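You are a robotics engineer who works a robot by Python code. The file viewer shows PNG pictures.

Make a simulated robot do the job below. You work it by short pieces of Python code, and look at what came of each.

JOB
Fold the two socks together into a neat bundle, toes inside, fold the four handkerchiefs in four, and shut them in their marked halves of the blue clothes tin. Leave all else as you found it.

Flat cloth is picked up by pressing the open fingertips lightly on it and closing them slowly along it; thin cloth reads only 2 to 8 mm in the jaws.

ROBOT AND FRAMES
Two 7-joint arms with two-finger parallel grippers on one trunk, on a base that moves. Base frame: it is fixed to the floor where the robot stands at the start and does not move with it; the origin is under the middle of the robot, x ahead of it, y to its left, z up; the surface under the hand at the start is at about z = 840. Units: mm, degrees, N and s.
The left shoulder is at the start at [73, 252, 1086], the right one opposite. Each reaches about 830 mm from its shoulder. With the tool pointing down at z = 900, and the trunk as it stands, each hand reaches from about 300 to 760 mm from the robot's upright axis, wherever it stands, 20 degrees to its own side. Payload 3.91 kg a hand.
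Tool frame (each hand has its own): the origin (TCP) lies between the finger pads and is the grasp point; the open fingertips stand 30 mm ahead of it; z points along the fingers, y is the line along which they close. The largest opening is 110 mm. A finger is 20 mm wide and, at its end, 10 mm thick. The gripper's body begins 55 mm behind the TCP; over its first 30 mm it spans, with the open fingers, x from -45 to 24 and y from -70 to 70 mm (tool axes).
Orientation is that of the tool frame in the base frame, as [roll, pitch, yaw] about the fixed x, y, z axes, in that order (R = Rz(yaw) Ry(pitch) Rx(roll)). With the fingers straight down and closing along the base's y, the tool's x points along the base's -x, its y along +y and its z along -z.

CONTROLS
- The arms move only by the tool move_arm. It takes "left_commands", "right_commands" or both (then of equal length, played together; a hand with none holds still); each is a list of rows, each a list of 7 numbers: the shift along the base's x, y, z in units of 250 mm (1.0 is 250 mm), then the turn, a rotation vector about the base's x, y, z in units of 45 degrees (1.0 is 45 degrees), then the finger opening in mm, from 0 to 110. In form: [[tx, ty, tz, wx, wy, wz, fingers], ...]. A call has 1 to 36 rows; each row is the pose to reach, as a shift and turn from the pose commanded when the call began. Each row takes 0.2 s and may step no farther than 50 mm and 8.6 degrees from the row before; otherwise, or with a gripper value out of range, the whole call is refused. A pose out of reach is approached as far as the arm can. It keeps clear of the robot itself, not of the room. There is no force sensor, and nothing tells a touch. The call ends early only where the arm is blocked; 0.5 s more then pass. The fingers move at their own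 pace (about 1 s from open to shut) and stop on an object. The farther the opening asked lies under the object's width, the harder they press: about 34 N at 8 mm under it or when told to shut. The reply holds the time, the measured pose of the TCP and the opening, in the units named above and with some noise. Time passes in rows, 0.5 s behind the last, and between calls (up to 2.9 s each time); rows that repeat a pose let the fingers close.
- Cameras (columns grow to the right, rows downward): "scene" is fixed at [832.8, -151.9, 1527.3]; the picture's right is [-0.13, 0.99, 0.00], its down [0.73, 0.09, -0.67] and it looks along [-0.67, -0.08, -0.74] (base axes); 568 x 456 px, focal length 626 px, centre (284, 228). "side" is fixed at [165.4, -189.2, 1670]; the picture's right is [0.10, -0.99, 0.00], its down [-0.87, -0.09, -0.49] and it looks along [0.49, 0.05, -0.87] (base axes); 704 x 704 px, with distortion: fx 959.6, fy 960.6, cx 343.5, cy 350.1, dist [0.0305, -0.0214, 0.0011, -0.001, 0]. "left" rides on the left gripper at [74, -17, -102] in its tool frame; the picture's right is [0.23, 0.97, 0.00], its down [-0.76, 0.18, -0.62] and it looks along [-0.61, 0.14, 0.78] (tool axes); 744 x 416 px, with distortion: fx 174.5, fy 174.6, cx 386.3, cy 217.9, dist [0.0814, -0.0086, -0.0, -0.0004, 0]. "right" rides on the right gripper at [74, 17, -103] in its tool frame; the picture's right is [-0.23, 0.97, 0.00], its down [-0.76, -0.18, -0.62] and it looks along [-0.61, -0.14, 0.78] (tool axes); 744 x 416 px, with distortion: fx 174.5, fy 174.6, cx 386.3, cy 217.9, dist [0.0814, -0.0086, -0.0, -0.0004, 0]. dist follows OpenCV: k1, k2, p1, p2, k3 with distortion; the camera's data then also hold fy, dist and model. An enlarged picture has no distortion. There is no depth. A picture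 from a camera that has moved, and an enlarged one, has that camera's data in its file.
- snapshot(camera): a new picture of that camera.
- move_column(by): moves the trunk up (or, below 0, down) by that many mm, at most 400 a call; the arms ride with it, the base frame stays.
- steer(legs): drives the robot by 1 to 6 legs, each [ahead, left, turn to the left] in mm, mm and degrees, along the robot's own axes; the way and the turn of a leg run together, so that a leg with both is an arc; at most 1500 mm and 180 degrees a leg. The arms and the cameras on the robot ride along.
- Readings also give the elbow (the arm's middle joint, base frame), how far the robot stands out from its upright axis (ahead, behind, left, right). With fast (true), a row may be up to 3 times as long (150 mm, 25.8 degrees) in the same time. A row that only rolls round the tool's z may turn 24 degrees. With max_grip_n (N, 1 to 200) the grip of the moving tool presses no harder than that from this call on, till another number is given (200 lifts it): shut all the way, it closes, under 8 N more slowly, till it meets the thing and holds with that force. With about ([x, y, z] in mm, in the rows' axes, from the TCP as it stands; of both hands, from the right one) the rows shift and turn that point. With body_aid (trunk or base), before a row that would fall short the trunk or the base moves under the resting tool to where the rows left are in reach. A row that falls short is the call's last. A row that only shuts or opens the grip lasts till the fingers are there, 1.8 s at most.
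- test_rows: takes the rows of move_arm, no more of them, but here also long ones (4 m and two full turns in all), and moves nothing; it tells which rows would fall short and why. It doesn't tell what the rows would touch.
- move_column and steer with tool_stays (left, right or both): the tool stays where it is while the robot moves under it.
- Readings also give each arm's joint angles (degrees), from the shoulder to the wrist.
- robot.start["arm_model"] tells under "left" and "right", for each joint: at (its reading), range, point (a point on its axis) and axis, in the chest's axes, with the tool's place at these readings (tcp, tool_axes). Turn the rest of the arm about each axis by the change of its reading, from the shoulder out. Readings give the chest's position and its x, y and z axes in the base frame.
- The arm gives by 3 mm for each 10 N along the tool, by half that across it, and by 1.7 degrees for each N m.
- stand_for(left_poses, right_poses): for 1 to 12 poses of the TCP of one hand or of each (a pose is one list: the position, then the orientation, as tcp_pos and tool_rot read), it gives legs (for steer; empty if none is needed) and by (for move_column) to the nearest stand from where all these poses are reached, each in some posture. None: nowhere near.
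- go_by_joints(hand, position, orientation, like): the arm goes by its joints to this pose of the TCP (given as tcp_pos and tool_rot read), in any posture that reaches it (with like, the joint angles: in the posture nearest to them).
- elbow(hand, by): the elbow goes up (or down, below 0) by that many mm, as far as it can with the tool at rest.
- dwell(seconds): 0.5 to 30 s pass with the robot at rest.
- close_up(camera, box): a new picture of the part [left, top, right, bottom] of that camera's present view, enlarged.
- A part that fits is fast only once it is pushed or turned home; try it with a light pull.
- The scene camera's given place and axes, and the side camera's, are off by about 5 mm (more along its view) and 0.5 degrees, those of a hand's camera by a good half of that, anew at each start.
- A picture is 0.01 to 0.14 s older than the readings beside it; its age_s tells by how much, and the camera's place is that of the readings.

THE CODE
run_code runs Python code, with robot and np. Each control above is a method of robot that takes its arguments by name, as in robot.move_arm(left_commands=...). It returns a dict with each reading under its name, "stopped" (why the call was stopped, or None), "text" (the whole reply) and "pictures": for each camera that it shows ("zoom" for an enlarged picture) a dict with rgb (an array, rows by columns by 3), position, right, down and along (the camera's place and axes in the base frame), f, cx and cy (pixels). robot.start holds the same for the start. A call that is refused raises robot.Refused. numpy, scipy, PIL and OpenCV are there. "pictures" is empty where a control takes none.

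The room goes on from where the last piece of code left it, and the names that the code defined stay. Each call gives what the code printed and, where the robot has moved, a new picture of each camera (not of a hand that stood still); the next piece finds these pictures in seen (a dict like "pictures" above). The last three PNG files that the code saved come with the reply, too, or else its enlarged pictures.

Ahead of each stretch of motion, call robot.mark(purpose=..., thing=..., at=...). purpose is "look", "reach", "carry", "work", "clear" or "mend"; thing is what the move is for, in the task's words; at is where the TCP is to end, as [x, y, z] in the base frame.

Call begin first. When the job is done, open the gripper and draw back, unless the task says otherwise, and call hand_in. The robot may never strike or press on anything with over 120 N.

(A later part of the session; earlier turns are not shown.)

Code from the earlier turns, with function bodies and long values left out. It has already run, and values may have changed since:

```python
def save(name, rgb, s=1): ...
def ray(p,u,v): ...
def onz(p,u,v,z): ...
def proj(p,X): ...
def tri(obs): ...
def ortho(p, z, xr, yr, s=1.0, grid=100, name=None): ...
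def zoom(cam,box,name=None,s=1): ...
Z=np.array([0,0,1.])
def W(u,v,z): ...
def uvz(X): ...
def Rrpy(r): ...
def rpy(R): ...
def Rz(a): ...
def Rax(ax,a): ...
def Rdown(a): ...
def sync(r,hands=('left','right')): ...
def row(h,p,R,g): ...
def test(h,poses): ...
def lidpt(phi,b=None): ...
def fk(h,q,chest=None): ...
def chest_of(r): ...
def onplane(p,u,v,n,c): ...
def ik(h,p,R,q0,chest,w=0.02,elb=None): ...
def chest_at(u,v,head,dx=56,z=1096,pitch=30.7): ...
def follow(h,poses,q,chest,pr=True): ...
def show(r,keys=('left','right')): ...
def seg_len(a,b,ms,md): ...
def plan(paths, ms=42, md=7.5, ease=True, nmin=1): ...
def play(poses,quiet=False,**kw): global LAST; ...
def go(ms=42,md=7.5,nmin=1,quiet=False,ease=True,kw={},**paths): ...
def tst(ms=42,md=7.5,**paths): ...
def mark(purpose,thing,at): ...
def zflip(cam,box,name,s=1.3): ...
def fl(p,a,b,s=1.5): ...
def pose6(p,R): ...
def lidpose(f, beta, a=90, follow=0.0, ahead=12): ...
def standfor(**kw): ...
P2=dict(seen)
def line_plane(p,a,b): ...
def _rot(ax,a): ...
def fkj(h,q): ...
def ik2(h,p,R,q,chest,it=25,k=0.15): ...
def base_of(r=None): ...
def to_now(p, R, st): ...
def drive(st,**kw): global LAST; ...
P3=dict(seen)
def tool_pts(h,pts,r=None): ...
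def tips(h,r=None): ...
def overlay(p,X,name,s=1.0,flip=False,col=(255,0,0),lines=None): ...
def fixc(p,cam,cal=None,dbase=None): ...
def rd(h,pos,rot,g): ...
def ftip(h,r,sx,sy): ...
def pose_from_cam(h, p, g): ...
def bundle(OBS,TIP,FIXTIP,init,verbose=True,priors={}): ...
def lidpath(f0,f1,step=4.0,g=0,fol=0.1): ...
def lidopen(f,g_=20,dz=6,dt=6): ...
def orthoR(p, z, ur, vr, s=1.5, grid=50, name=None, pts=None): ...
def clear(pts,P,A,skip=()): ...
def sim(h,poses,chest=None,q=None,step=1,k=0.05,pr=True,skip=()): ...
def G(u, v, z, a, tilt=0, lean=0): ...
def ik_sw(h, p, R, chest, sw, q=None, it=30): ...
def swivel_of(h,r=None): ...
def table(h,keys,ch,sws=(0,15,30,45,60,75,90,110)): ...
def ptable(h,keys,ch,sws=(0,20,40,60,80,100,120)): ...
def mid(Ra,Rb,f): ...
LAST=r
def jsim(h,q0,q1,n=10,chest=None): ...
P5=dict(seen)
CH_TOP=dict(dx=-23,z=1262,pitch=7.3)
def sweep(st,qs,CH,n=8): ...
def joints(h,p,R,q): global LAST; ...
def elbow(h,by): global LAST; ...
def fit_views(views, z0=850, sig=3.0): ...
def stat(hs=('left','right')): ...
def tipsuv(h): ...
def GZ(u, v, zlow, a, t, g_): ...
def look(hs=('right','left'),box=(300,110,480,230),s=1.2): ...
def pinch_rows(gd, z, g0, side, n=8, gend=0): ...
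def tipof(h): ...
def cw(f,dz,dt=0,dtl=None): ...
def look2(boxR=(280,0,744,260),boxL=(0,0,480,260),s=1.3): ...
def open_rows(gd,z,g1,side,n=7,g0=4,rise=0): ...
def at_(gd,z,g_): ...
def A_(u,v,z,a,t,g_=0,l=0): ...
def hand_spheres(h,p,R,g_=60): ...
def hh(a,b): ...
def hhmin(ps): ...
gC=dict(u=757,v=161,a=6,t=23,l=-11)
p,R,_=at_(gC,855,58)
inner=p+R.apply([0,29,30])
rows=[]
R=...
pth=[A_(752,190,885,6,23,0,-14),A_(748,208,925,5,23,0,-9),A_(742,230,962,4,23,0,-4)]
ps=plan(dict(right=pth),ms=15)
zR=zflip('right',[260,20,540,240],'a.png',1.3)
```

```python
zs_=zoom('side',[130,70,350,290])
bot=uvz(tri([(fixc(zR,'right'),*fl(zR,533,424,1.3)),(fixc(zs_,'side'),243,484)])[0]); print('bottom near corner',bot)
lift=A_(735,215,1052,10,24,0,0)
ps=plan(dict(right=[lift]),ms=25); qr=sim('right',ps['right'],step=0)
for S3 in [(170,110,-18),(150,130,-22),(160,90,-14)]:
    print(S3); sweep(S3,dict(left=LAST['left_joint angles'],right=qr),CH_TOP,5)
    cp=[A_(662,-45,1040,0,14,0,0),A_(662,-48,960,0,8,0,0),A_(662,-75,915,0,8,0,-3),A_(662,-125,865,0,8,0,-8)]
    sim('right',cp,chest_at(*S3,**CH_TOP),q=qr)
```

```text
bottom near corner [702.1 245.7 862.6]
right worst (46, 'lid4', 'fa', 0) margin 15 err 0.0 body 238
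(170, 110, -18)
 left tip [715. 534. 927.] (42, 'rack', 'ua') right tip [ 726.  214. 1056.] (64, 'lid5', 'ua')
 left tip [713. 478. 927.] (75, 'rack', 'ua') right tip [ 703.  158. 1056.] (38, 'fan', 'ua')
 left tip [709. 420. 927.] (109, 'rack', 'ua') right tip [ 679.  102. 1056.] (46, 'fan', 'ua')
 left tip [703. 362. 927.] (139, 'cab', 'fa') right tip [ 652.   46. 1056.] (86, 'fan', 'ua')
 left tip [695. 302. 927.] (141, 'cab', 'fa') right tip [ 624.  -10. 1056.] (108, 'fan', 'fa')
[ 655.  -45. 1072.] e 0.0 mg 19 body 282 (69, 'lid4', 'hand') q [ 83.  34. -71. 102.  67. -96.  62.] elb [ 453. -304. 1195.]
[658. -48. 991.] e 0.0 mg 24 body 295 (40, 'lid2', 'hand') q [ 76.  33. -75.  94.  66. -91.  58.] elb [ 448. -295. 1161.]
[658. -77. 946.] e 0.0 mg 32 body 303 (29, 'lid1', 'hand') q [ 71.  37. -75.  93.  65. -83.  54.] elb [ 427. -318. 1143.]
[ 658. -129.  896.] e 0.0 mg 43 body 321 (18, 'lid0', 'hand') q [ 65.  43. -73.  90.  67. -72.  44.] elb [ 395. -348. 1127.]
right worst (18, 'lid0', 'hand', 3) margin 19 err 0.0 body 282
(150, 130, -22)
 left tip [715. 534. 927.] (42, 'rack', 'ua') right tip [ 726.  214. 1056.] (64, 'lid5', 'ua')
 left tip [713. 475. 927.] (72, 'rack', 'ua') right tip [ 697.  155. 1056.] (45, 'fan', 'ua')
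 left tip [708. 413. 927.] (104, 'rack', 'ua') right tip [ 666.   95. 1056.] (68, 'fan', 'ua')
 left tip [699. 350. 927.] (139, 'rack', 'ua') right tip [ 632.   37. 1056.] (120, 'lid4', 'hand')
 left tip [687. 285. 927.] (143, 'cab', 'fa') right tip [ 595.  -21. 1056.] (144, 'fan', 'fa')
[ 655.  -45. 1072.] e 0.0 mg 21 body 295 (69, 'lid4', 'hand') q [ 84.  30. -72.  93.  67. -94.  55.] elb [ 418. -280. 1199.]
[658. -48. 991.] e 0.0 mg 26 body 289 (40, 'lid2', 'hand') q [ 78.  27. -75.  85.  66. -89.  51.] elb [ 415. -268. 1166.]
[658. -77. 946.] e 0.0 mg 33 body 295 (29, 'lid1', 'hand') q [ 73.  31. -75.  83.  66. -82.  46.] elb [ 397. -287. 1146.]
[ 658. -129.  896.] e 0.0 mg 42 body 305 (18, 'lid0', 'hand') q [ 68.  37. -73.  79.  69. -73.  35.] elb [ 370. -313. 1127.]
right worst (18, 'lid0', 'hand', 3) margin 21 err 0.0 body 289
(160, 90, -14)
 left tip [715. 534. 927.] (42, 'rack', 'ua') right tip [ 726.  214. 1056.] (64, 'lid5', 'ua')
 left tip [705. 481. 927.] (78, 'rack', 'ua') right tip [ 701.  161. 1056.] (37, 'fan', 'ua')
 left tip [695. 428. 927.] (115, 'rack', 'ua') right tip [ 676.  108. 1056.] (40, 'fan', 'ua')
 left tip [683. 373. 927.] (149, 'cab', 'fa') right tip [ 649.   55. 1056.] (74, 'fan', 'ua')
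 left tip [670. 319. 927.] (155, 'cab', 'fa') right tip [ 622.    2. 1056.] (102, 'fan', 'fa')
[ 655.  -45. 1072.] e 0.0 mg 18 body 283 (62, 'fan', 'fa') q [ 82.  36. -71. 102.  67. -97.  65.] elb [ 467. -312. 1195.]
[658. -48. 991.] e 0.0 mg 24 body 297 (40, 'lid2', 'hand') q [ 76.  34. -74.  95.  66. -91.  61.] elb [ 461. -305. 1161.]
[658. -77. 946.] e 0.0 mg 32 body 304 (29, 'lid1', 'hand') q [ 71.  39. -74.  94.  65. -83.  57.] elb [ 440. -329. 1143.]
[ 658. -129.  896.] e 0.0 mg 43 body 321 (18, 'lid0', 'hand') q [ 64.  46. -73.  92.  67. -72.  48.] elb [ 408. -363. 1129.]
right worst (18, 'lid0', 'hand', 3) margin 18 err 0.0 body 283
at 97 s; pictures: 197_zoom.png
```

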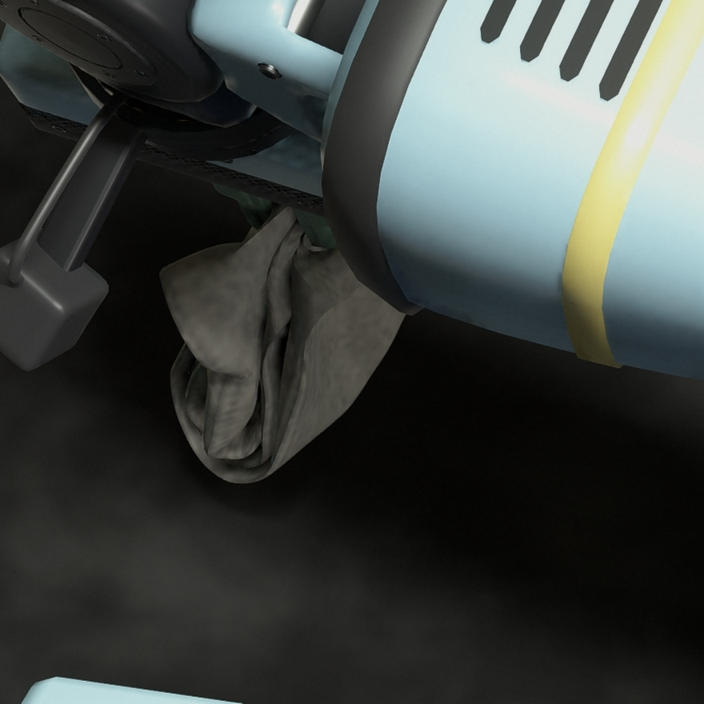

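```python
r=play(ps)
S3=(155,125,-20)
r=drive(S3); stat()
zR=zflip('right',[200,0,620,240],'a.png',1.3)
```

```text
t 98.1 stopped None base [310.4, 125.2, -3.4] chest [296.5, 124.1, 1261.6] travel [-513.0, 2.0] out [540.0, 280.0, 360.0, 480.0]
right uvz [ 724.2  212.6 1082. ] cmd [ 723.   212.9 1083.5] rot [179.9, 23.8, 171.8] g 8.3 elb [ 644. -102. 1185.] q [  81.   32.  -72.  115.   57. -101.   80.]
leg [-110.8  -79.2] -16.599999999999994 now uv [157.9 124.9] -19.8
t 100.1 stopped None base [189.0, 69.3, -19.8] chest [175.5, 74.9, 1261.5] travel [-513.0, 2.0] out [540.0, 280.0, 360.0, 470.0]
left uvz [682.9 300.4 954.4] cmd [682.9 300.4 954.4] rot [179.4, 27.5, 163.5] g 40.0 elb [350. 417. 980.] q [ 35.  10. -21. 101.   7. -99.  26.]
right uvz [ 604.4   -7.7 1081.3] cmd [ 604.4   -7.7 1081.3] rot [180.0, 23.7, 155.6] g 8.2 elb [ 440. -287. 1185.] q [  81.   32.  -72.  115.   57. -101.   79.]
left tip [696.8 301.2 927.8] tip-cmd [0. 0. 0.] (139, 'cab', 'fa') sw 19 g 40.0
right tip [ 616.4   -9.  1053.8] tip-cmd [0. 0. 0.] (122, 'fan', 'fa') sw 74 g 8.2
at 100 s; pictures: scene, right, left, side, a.png
```

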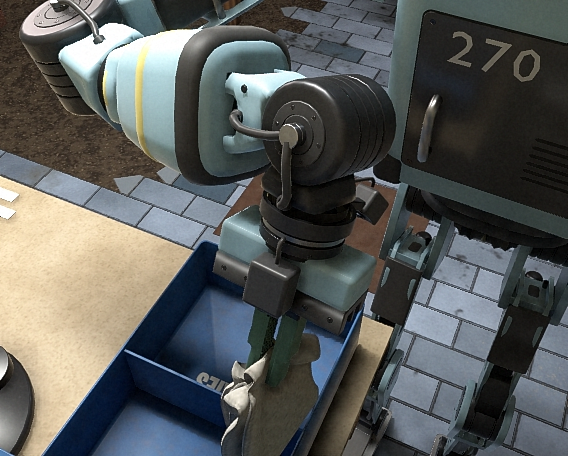

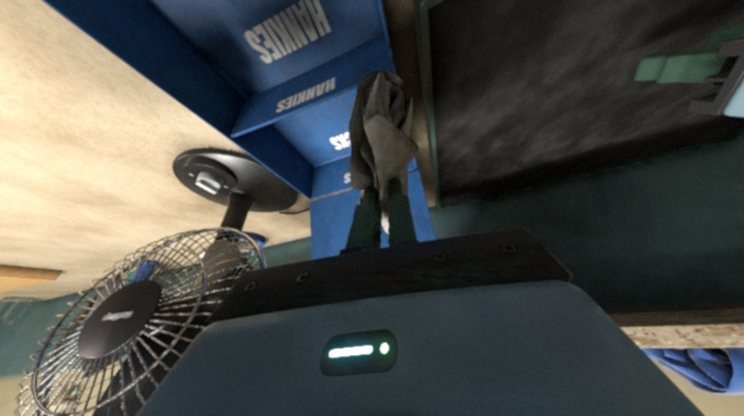

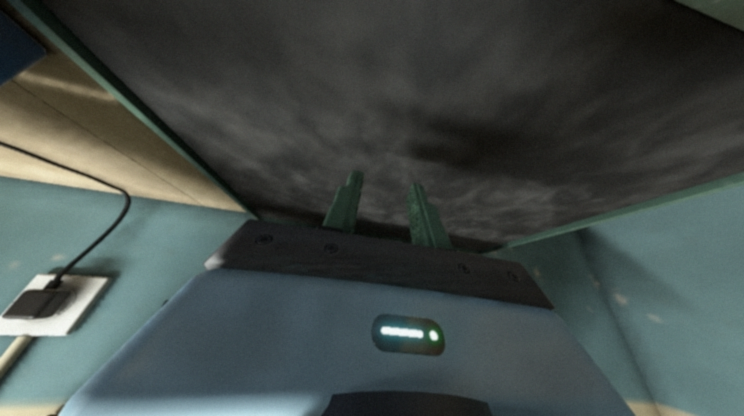

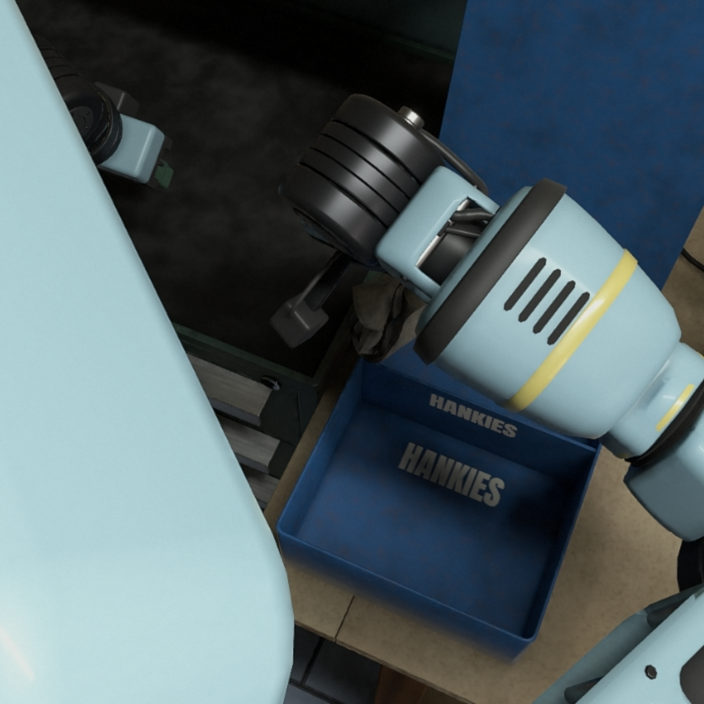

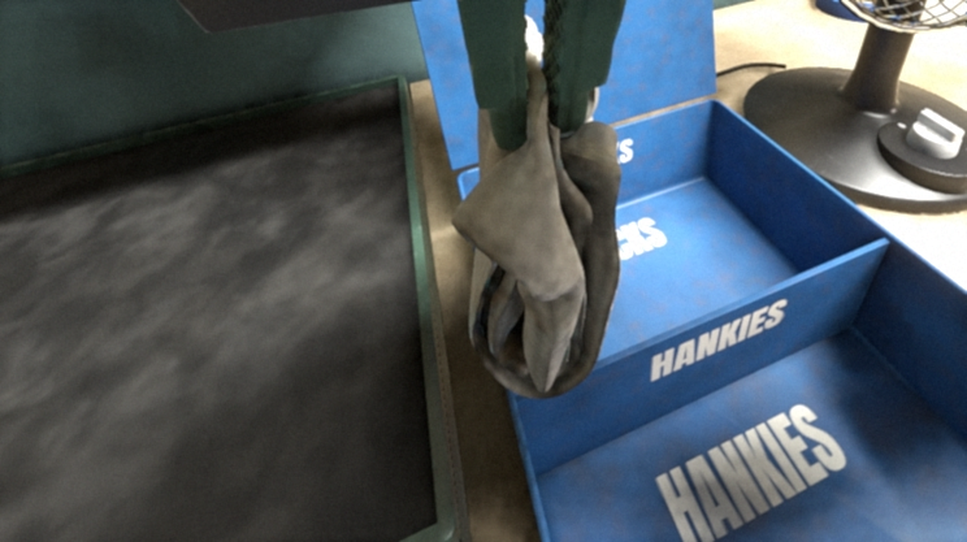

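```python
fz=fixc(zR,'right')
print([uvz(onz(fz,*fl(zR,a,b,1.3),925)) for a,b in [(886,242),(717,100),(459,177)]],[uvz(onz(fz,*fl(zR,a,b,1.3),843)) for a,b in [(706,178),(852,326),(540,477)]])
cp=[A_(650,-35,1048,-2,18,0,0),A_(662,-45,1020,0,15,0,0),A_(662,-45,962,0,13,0,0)]
ps=plan(dict(right=cp),ms=18); sim('right',ps['right'],step=0)
r=play(ps); stat(['right'])
zR=zflip('right',[200,0,620,240],'a.png',1.3)
```

```text
[array([ 592.5, -193.6,  925. ]), array([ 738.9, -201.5,  925. ]), array([738.2,  20.1, 925. ])] [array([ 733.1, -196. ,  843. ]), array([ 592. , -196.9,  843. ]), array([592.,  16., 843.])]
right worst (50, 'lid2', 'hand', 8) margin 15 err 0.0 body 246
t 102.6 stopped None base [188.8, 69.2, -19.8] chest [174.5, 74.7, 1261.5] travel [-513.0, 2.0] out [540.0, 280.0, 360.0, 480.0]
right uvz [655.3 -45.6 993.9] cmd [655.3 -45.  993.5] rot [180.0, 13.2, 161.8] g 8.2 elb [ 426. -291. 1154.] q [ 75.  33. -73.  97.  60. -89.  58.]
right tip [662.2 -45.6 964.7] tip-cmd [ 0.2 -0.6  0.4] (50, 'lid2', 'hand') sw 73 g 8.2
at 103 s; pictures: scene, right, side, a.png
```

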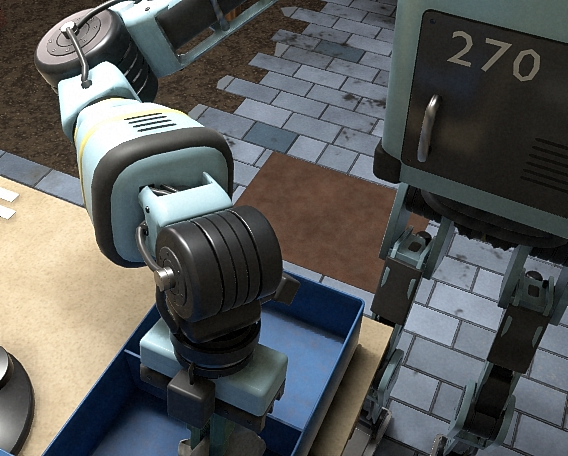

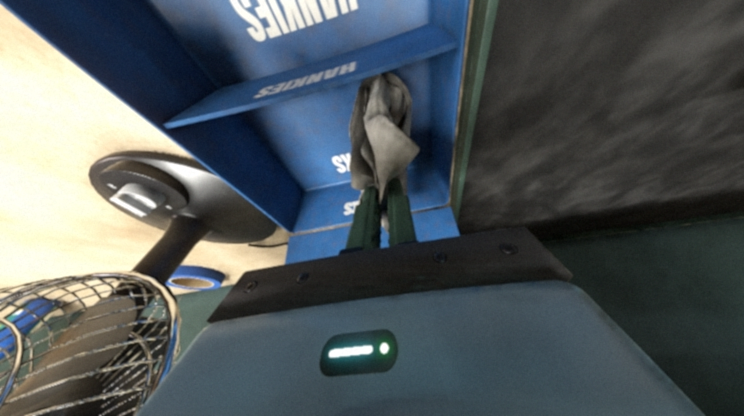

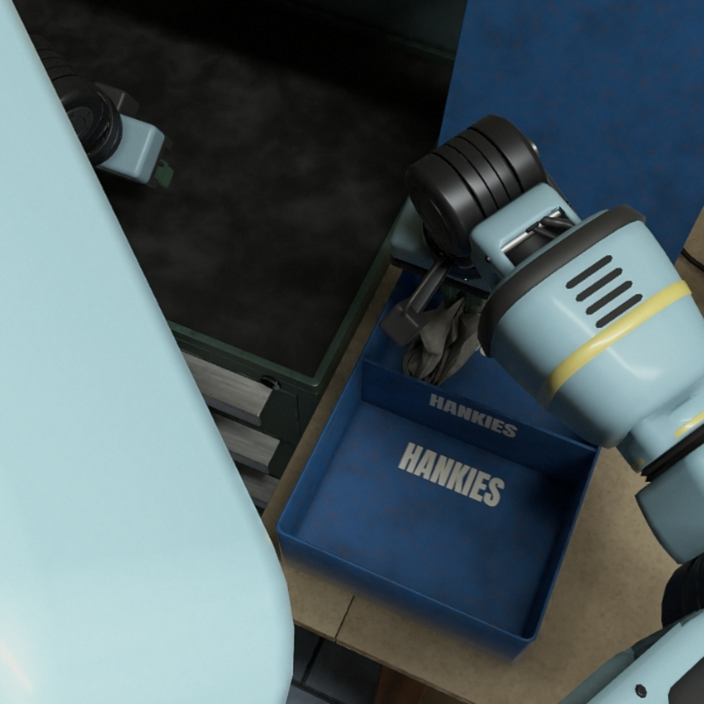

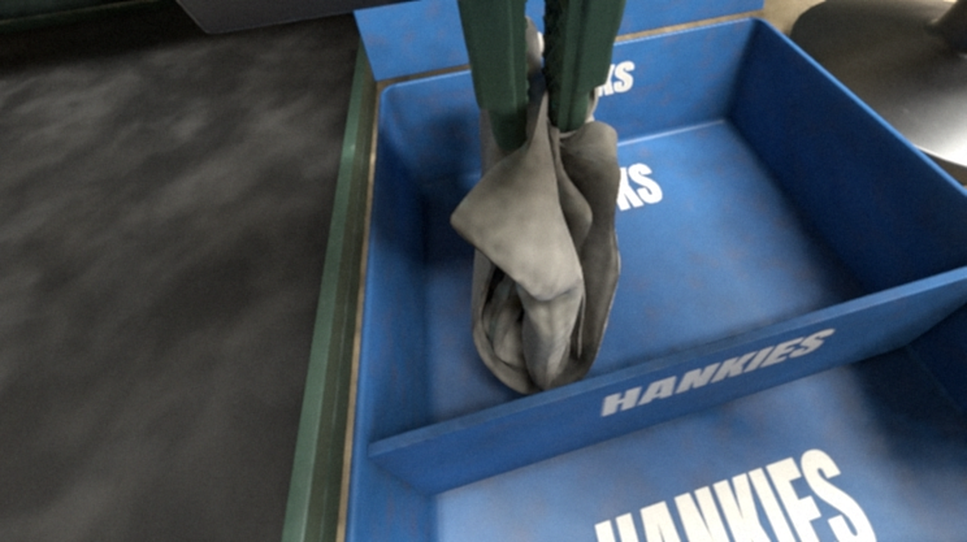

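```python
cp=[A_(662,-50,941,0,13,0,0),A_(662,-78,928,0,13,0,-1),A_(662,-103,905,0,13,0,-2),A_(662,-118,882,0,13,0,-3),A_(662,-123,865,0,13,0,-3)]
ps=plan(dict(right=cp),ms=13); sim('right',ps['right'],step=0)
r=play(ps); stat(['right'])
zR=zflip('right',[260,40,560,240],'a.png',1.3)
```

```text
right worst (28, 'lid0', 'hand', 11) margin 26 err 0.0 body 290
t 105.9 stopped None base [188.8, 69.2, -19.8] chest [174.7, 74.6, 1261.2] travel [-513.0, 2.0] out [540.0, 280.0, 360.0, 530.0]
right uvz [ 654.2 -125.1  896.1] cmd [ 655.3 -124.6  896.4] rot [177.1, 13.3, 161.7] g 8.2 elb [ 381. -335. 1126.] q [ 66.  42. -75.  92.  59. -72.  48.]
right tip [ 661.1 -123.6  866.9] tip-cmd [-0.9 -0.6 -0.3] (29, 'lid0', 'hand') sw 79 g 8.2
at 106 s; pictures: scene, right, side, a.png
```

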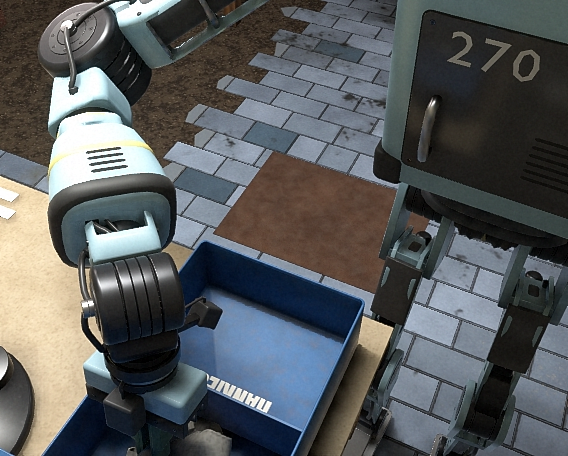

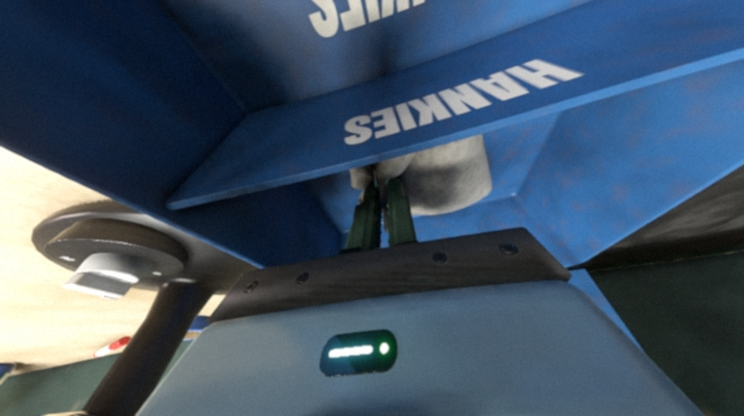

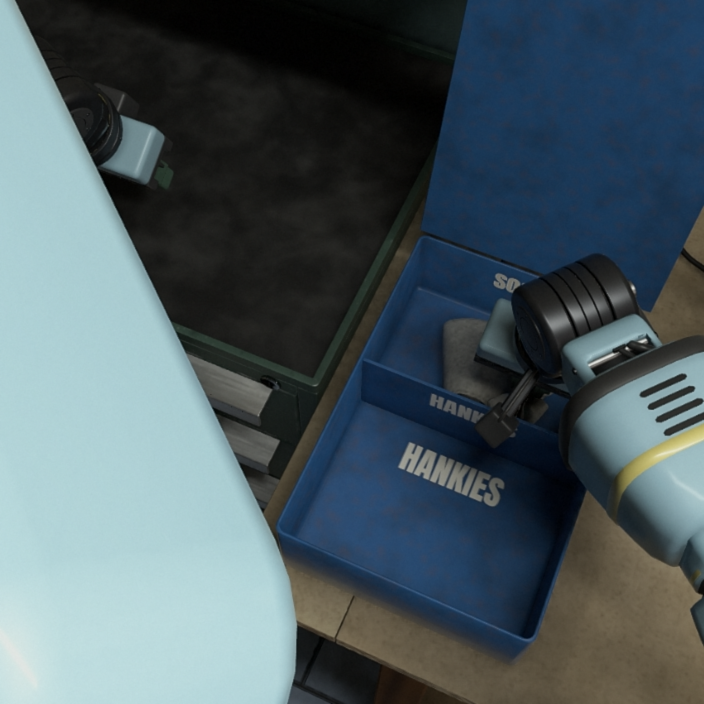

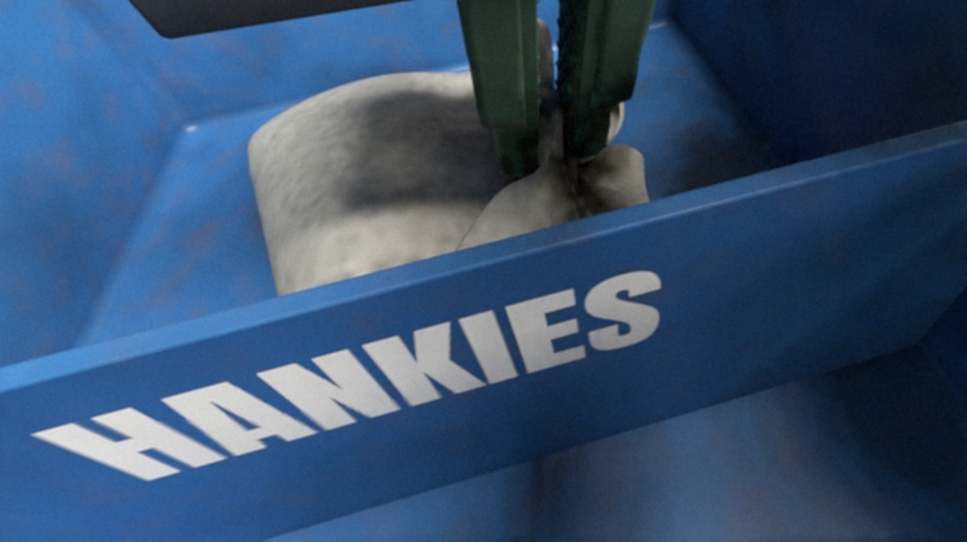

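```python
eC=dict(u=662,v=-123,a=0,t=13,l=-3)
rows=open_rows(eC,863,34,+1,n=3,g0=8)
out=A_(668,-100,1010,0,8,50,0)
mark('clear','the sock bundle',out[0])
r=play(dict(right=rows),quiet=True) if False else None
p,R,g_=rows[-1]
ps=dict(right=rows+[(p+Z*dz,R,g_) for dz in (8,24,48,76)])
ps['right']+=[A_(665,-122,968,0,11,42,-2),A_(667,-108,995,0,9,50,-1),out]
sim('right',ps['right'],step=0)
r=play(ps); stat(['right'])
zR=zflip('right',[260,20,560,240],'a.png',1.3); zoom('side',[400,240,640,480],'b.png'); zoom('scene',[60,300,300,456],'c.png',1.5);
```

```text
right worst (19, 'fan', 'hand', 2) margin 21 err 0.0 body 312
t 108.4 stopped None base [188.8, 69.2, -19.8] chest [174.3, 74.7, 1261.6] travel [-513.0, 2.0] out [540.0, 280.0, 360.0, 510.0]
right uvz [ 663.  -100.2 1041. ] cmd [ 663.8 -100.  1041.1] rot [-180.0, 8.1, 162.0] g 50.2 elb [ 420. -317. 1187.] q [ 80.  38. -71.  93.  71. -94.  50.]
right tip [ 667.2 -100.2 1011.3] tip-cmd [-0.8 -0.2 -0.1] (44, 'fan', 'fa') sw 75 g 50.2
at 108 s; pictures: scene, right, side, a.png, b.png, c.png
```

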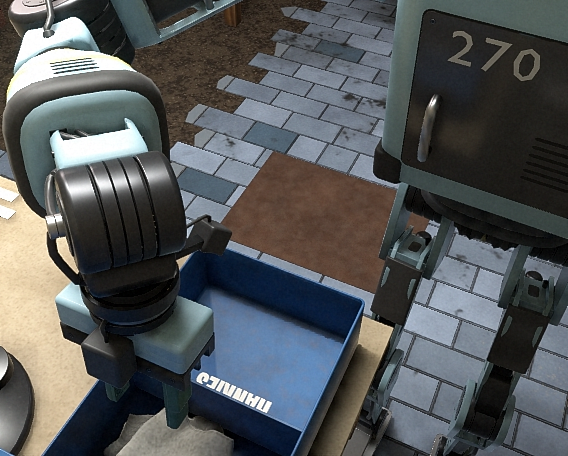

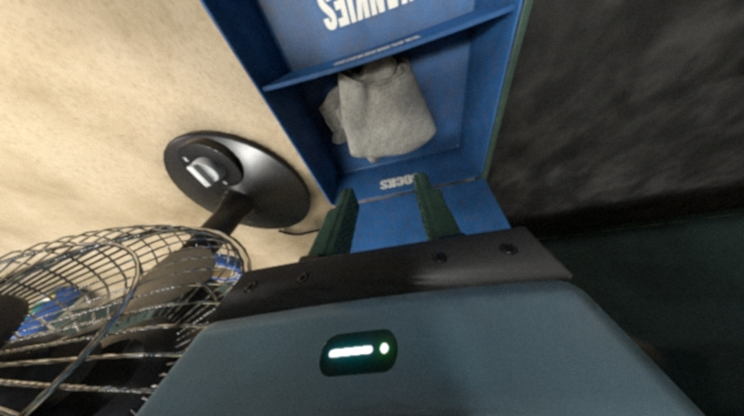

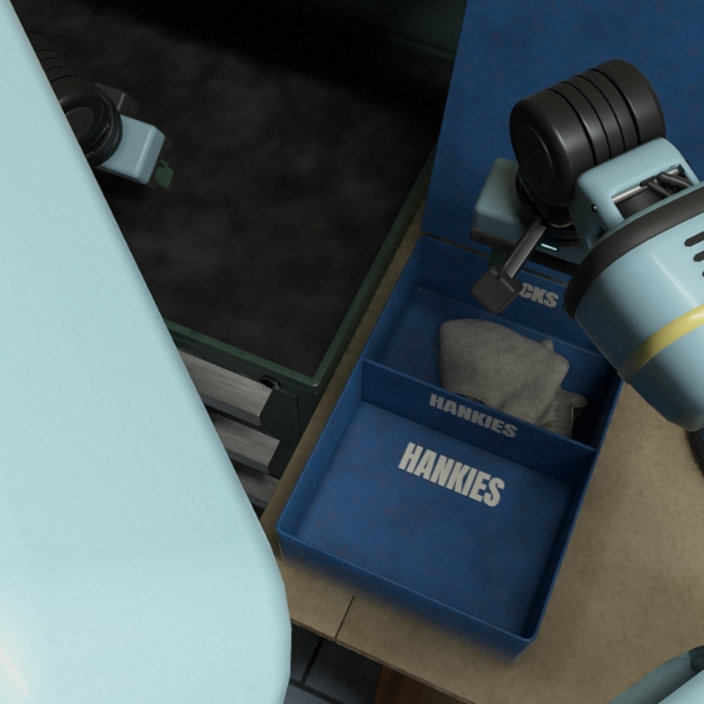

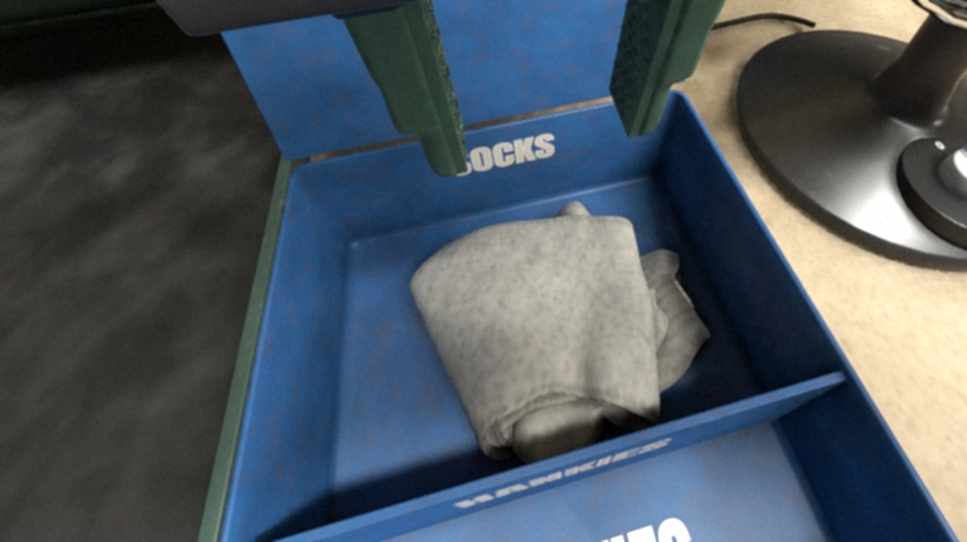

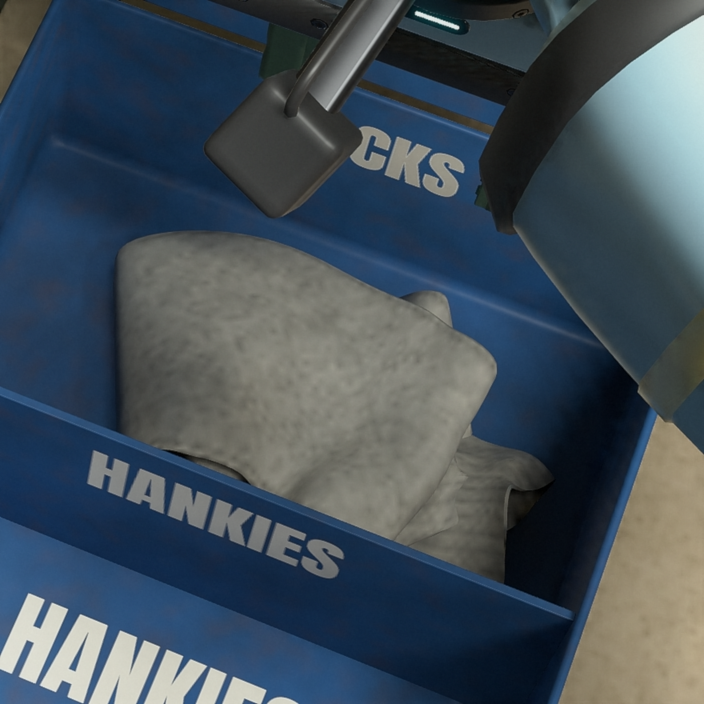

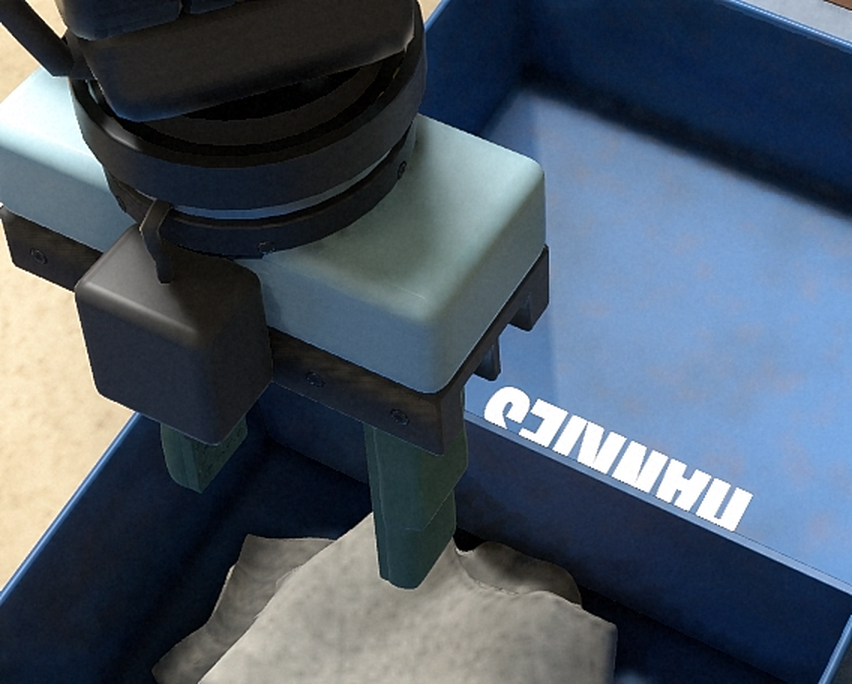

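```python
orthoR(fixc(zR,'right'),872,(570,760),(-220,40),3,20,'a.png')
for tgt in [G(560,440,1330,92,72),G(520,420,1330,85,72),G(600,450,1330,95,75)]:
    pl=[G(680,330,1080,25,50)+(40,),tgt+(40,)]
    tst(left=pl); sim('left',plan(dict(left=pl))['left'],step=0)
```

```text
15 rows; every row is in reach
left worst (147, 'cab', 'fa', 0) margin 3 err 0.0 body 125
14 rows; every row is in reach
left worst (147, 'cab', 'fa', 0) margin 2 err 0.0 body 118
16 rows; every row is in reach
left worst (143, 'wshelf', 'hand', 10) margin 3 err 0.0 body 133
at 108 s; pictures: scene, side, a.png
```

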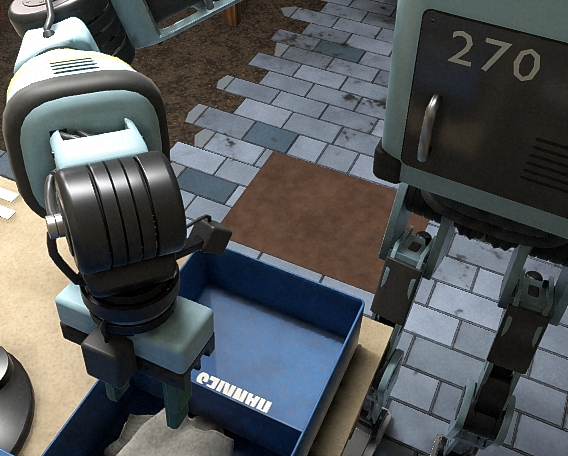

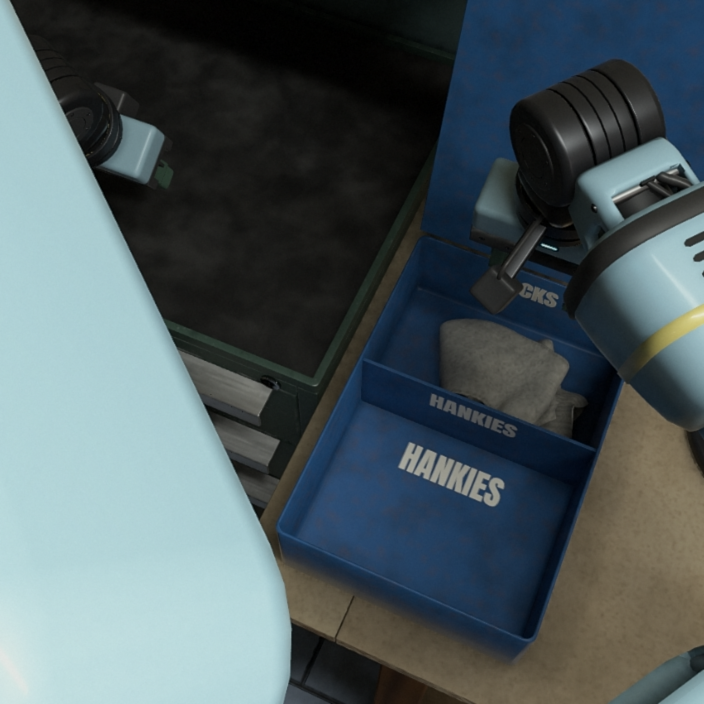

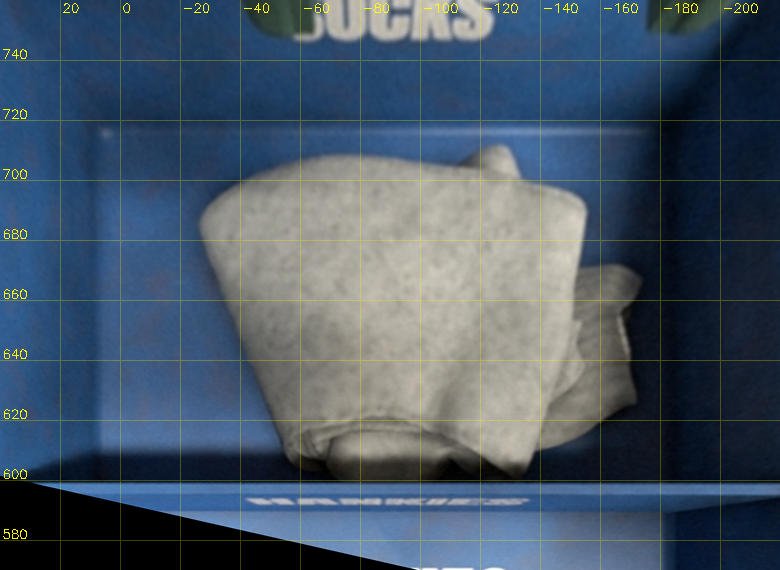

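```python
pl=[G(680,330,1080,25,50)+(40,),G(560,440,1330,92,72)+(60,)]
pr_=[G(640,-100,1040,0,20)+(55,),G(600,-100,1060,0,35)+(60,)]
ps=plan(dict(left=pl,right=pr_)); sim('right',ps['right'],step=0); print(min(hhmin(ps)))
mark('look','the four handkerchiefs',pl[-1][0])
r=play(ps); stat()
zflip('left',[0,0,744,280],'a.png',1.6)
```

```text
right worst (48, 'fan', 'fa', 0) margin 13 err 0.0 body 214
205
!! time_s: 111.1
left_tcp_pos: [688.7, 165.5, 1236.5]
left_tool_rot: [172.8, 62.6, -141.3]
left_grip_width: 53.0
left_joint angles: [50.6, -15.1, -16.0, 114.0, -78.1, -115.2, 19.2]
left_elbow: [472.1, 134.9, 1045.8]
left hand out of reach, approached as far as the arm can: row 11 (row 11: the arm would meet the robot's body; short by 19.0 mm and 5.0 degrees)
right_tcp_pos: [537.3, -282.4, 1079.5]
right_tool_rot: [180.0, 29.6, 161.8]
right_grip_width: 58.3
right_joint angles: [77.3, 50.7, -69.3, 124.7, 54.8, -89.8, 66.7]
right_elbow: [235.1, -469.8, 1189.1]
left joints allow a turn about the tool's z of: [190.0, 0.0]
right joints allow a turn about the tool's z of: [130.0, -250.0]
trunk travel left (down, up): [-513.0, 2.0]
robot x, y, heading: [188.8, 69.2, -19.8]
stands out: [480.0, 280.0, 320.0, 560.0]
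chest position: [174.6, 74.7, 1261.5]
chest axes: [[0.9332, -0.3361, -0.1271], [0.3389, 0.9408, 0.0], [0.1196, -0.043, 0.9919]]
left tip [ 613.8  396.5 1222.8] tip-cmd [0. 0. 0.] (170, 'wshelf', 'hand') sw 0 g 53.0
right tip [ 613.4 -100.5 1053.4] tip-cmd [0. 0. 0.] (101, 'fan', 'hand') sw 77 g 58.3
at 111 s; pictures: scene, right, left, side, a.png
```

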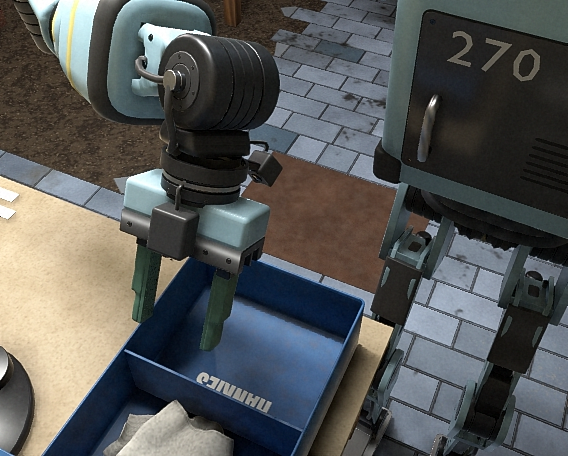

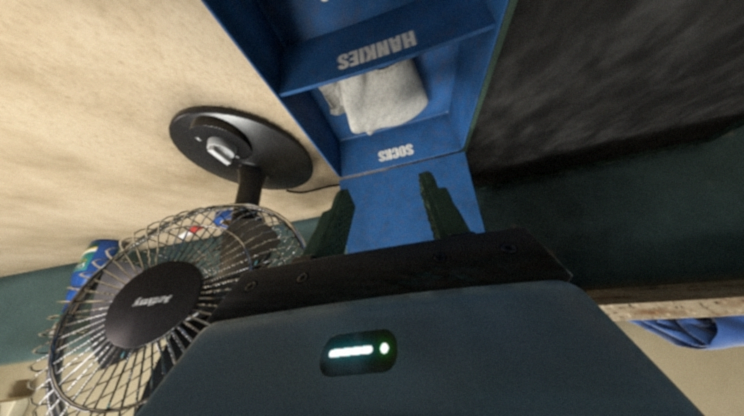

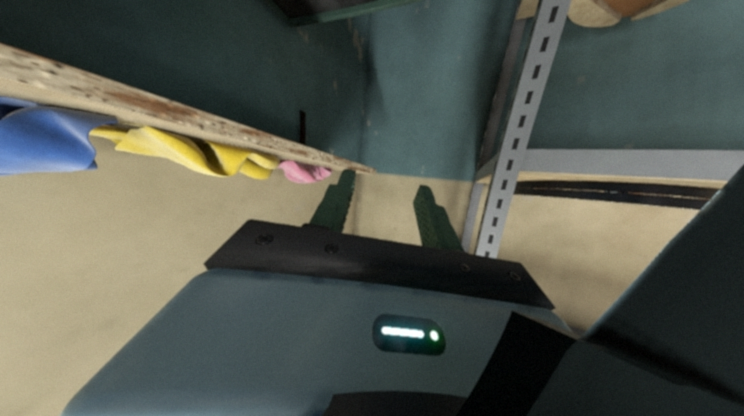

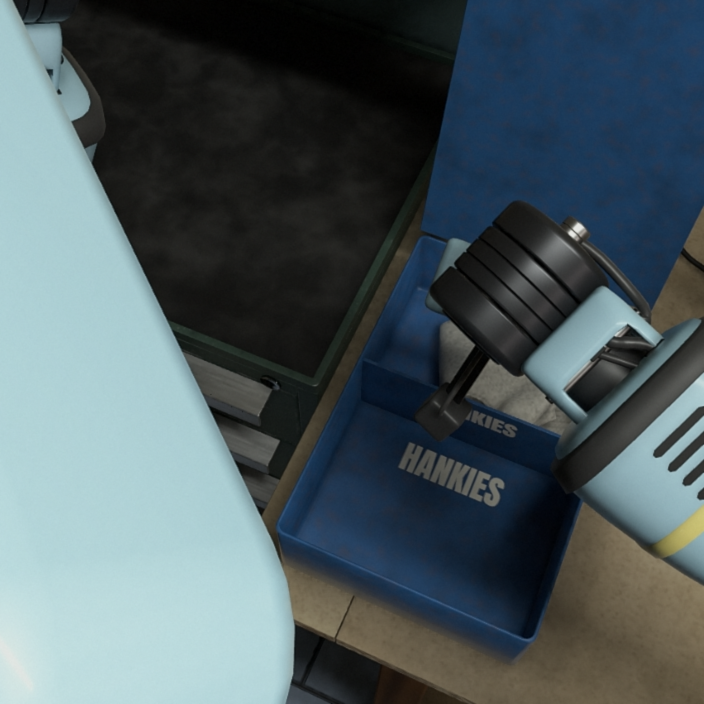

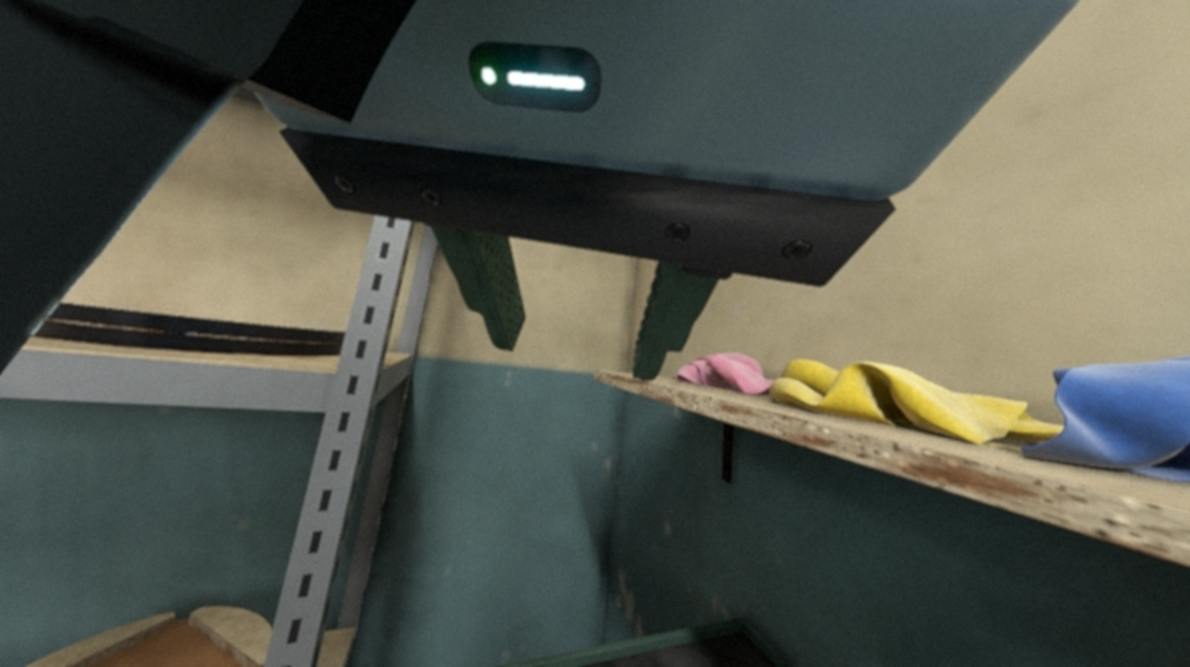

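```python
def rel(ahead,left,z,a,t,l=0,st=None):
    # tip pose given in the robot's own axes
    b,h=base_of() if st is None else (W(st[0],st[1],0),st[2])
    q=uvz(b+Rz(h).apply([ahead,left,0])); return G(q[0],q[1],z,a+h+18.2,t,l)
pl=[rel(520,220,1215,20,64)+(60,)]; pr_=[rel(500,-200,1215,-12,66)+(60,)]
tst(left=pl,right=pr_); ps=plan(dict(left=pl,right=pr_)); ql=sim('left',ps['left'],step=4); qr=sim('right',ps['right'],step=4); print(min(hhmin(ps)))
```

```text
8 rows; every row is in reach
[ 607.  368. 1236.] e 0.0 mg 4 body 147 (171, 'wshelf', 'hand') q [  49.  -18.  -15.  115.  -77. -111.   18.] elb [ 398.  262. 1045.]
[ 639.  339. 1231.] e 0.0 mg 8 body 141 (173, 'cab', 'ua') q [  46.  -15.  -15.  123.  -53. -106.   12.] elb [ 391.  277. 1029.]
[ 658.  322. 1228.] e 0.0 mg 11 body 142 (168, 'cab', 'ua') q [  45.  -12.  -12.  125.  -35. -103.    8.] elb [ 390.  293. 1023.]
left worst (168, 'cab', 'ua', 7) margin 4 err 0.0 body 141
[ 601.  -99. 1091.] e 0.0 mg 18 body 235 (105, 'fan', 'hand') q [ 78.  50. -69. 126.  53. -91.  69.] elb [ 373. -372. 1192.]
[ 616.  -89. 1176.] e 0.0 mg 13 body 193 (128, 'fan', 'hand') q [  85.   46.  -70.  131.   36. -100.   79.] elb [ 396. -355. 1214.]
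[ 625.  -83. 1227.] e 0.0 mg 10 body 181 (141, 'fan', 'hand') q [  90.   43.  -73.  132.   26. -105.   82.] elb [ 412. -339. 1234.]
right worst (105, 'fan', 'hand', 0) margin 10 err 0.0 body 181
185
at 111 s; pictures: scene, side
```

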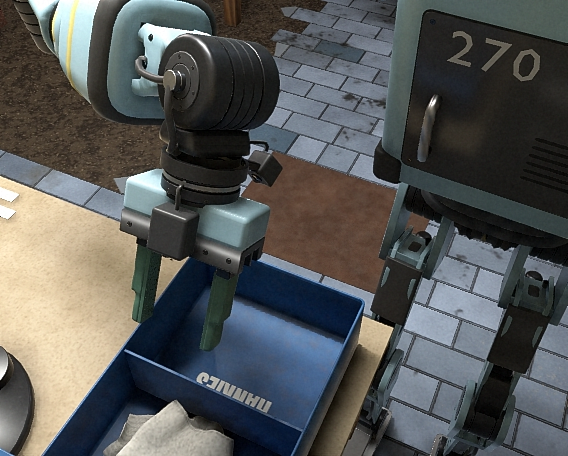

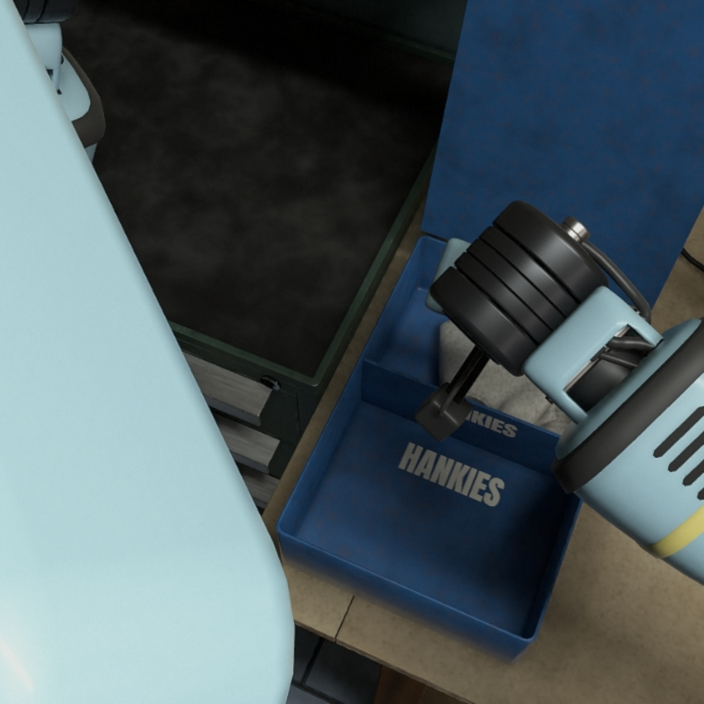

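```python
f3=fixc(P3['right'],'right'); f5r=fixc(P5['right'],'right'); f2r=fixc(P2['right'],'right')
print(uvz(f3['position']))
for n,(a,b) in dict(benchleg=(228,32),benchleg2=(390,65),shirtleg=(22,62),shirtleg2=(112,112),bucket=(150,27),benchfar=(480,85),mirrorleg=(560,0)).items(): print(n,uvz(onz(f3,a,b,0)).round())
for z in (780,840,900):
    print(z,'bench corner',uvz(onz(f3,243,157,z)).round(),'bench far',uvz(onz(f3,502,147,z)).round(),'shirt corner',uvz(onz(f3,36,192,z)).round(),uvz(onz(f3,275,190,z)).round(),'mirror',uvz(onz(f3,559,97,z)).round())
print('mirror corner',uvz(tri([(f3,559,97),(f2r,278,170)])[0]),'bench far corner',uvz(tri([(f3,502,147),(f2r,250,194)])[0]))
print('scene leg',uvz(onz(fixc(P5['scene'],'scene'),232,24,0)))
```

```text
[  56.6 -305.6 1308.3]
benchleg [-1454.   -85.     0.]
benchleg2 [-1464. -1256.     0.]
shirtleg [-1969.  1068.     0.]
shirtleg2 [-2514.  1065.     0.]
bucket [-1533.   293.     0.]
benchfar [-1577. -2563.     0.]
mirrorleg [ -767. -2379.     0.]
780 bench corner [-1461.    20.   780.] bench far [-1555. -2796.   780.] shirt corner [-2052.  1228.   780.] [-2723.    49.   780.] mirror [ -656. -2010.   780.]
840 bench corner [-1289.   -17.   840.] bench far [-1372. -2514.   840.] shirt corner [-1813.  1054.   840.] [-2407.     9.   840.] mirror [ -575. -1817.   840.]
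900 bench corner [-1116.   -54.   900.] bench far [-1189. -2231.   900.] shirt corner [-1573.   880.   900.] [-2091.   -31.   900.] mirror [ -494. -1623.   900.]
mirror corner [ -639.4 -1969.4   785.1] bench far corner [-1282.5 -2374.9   860.2]
scene leg [-1446.5 -1234.      0. ]
at 111 s; pictures: none, as the robot has not moved
```

```python
def drive_legs(sts,**kw):
    global LAST
    b,h=base_of(); legs=[]
    for st in sts:
        th=(st[2]-h+180)%360-180; t=W(st[0],st[1],0)
        d=Rz(-(h+th/2)).apply(t-b)/np.sinc(np.radians(th)/2/np.pi); legs.append([float(d[0]),float(d[1]),float(th)]); b,h=t,st[2]
    r=robot.steer(legs=legs,**kw); LAST=r; sync(r)
    print(np.round(legs),'now uv',uvz(base_of()[0])[:2],base_of()[1]); show(r); return r
mark('look','the four handkerchiefs',W(-500,400,1215))
r=play(ps)
r=drive_legs([(-200,-80,-10),(-200,-80,95)])
zflip('left',[0,0,744,280],'a.png',1.6); zflip('right',[0,0,744,280],'b.png',1.6);
```

```text
t 113.3 stopped None base [188.8, 69.2, -19.8] chest [174.8, 74.5, 1261.2] travel [-513.0, 2.0] out [540.0, 280.0, 320.0, 530.0]
left uvz [ 657.7  321.1 1228.5] cmd [ 658.1  321.6 1228.2] rot [179.7, 63.9, -179.9] g 60.0 elb [ 387.  282. 1024.] q [  45.  -14.  -11.  125.  -36. -102.    6.]
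right uvz [ 625.9  -82.2 1226.7] cmd [ 625.3  -82.7 1227.2] rot [179.9, 66.3, 148.3] g 60.2 elb [ 412. -338. 1228.] q [  89.   42.  -72.  132.   25. -105.   82.]
[[-369. -184.   10.]
 [   0.    0.  105.]] now uv [-202.   -80.8] 95.3
t 120.9 stopped None base [-217.1, -13.7, 95.3] chest [-213.9, -29.2, 1261.2] travel [-513.0, 2.0] out [540.0, 280.0, 320.0, 530.0]
left uvz [-590.3  288.8 1228.4] cmd [-590.3  288.8 1228.4] rot [179.8, 63.9, -64.8] g 60.0 elb [-455.   59. 1023.] q [  46.  -12.  -13.  125.  -35. -103.    8.]
right uvz [-210.6  431.3 1227. ] cmd [-210.6  431.3 1227. ] rot [180.0, 66.3, -96.5] g 60.2 elb [ 111.  347. 1229.] q [  89.   43.  -71.  132.   25. -105.   81.]
at 121 s; pictures: scene, right, left, side, a.png, b.png
```

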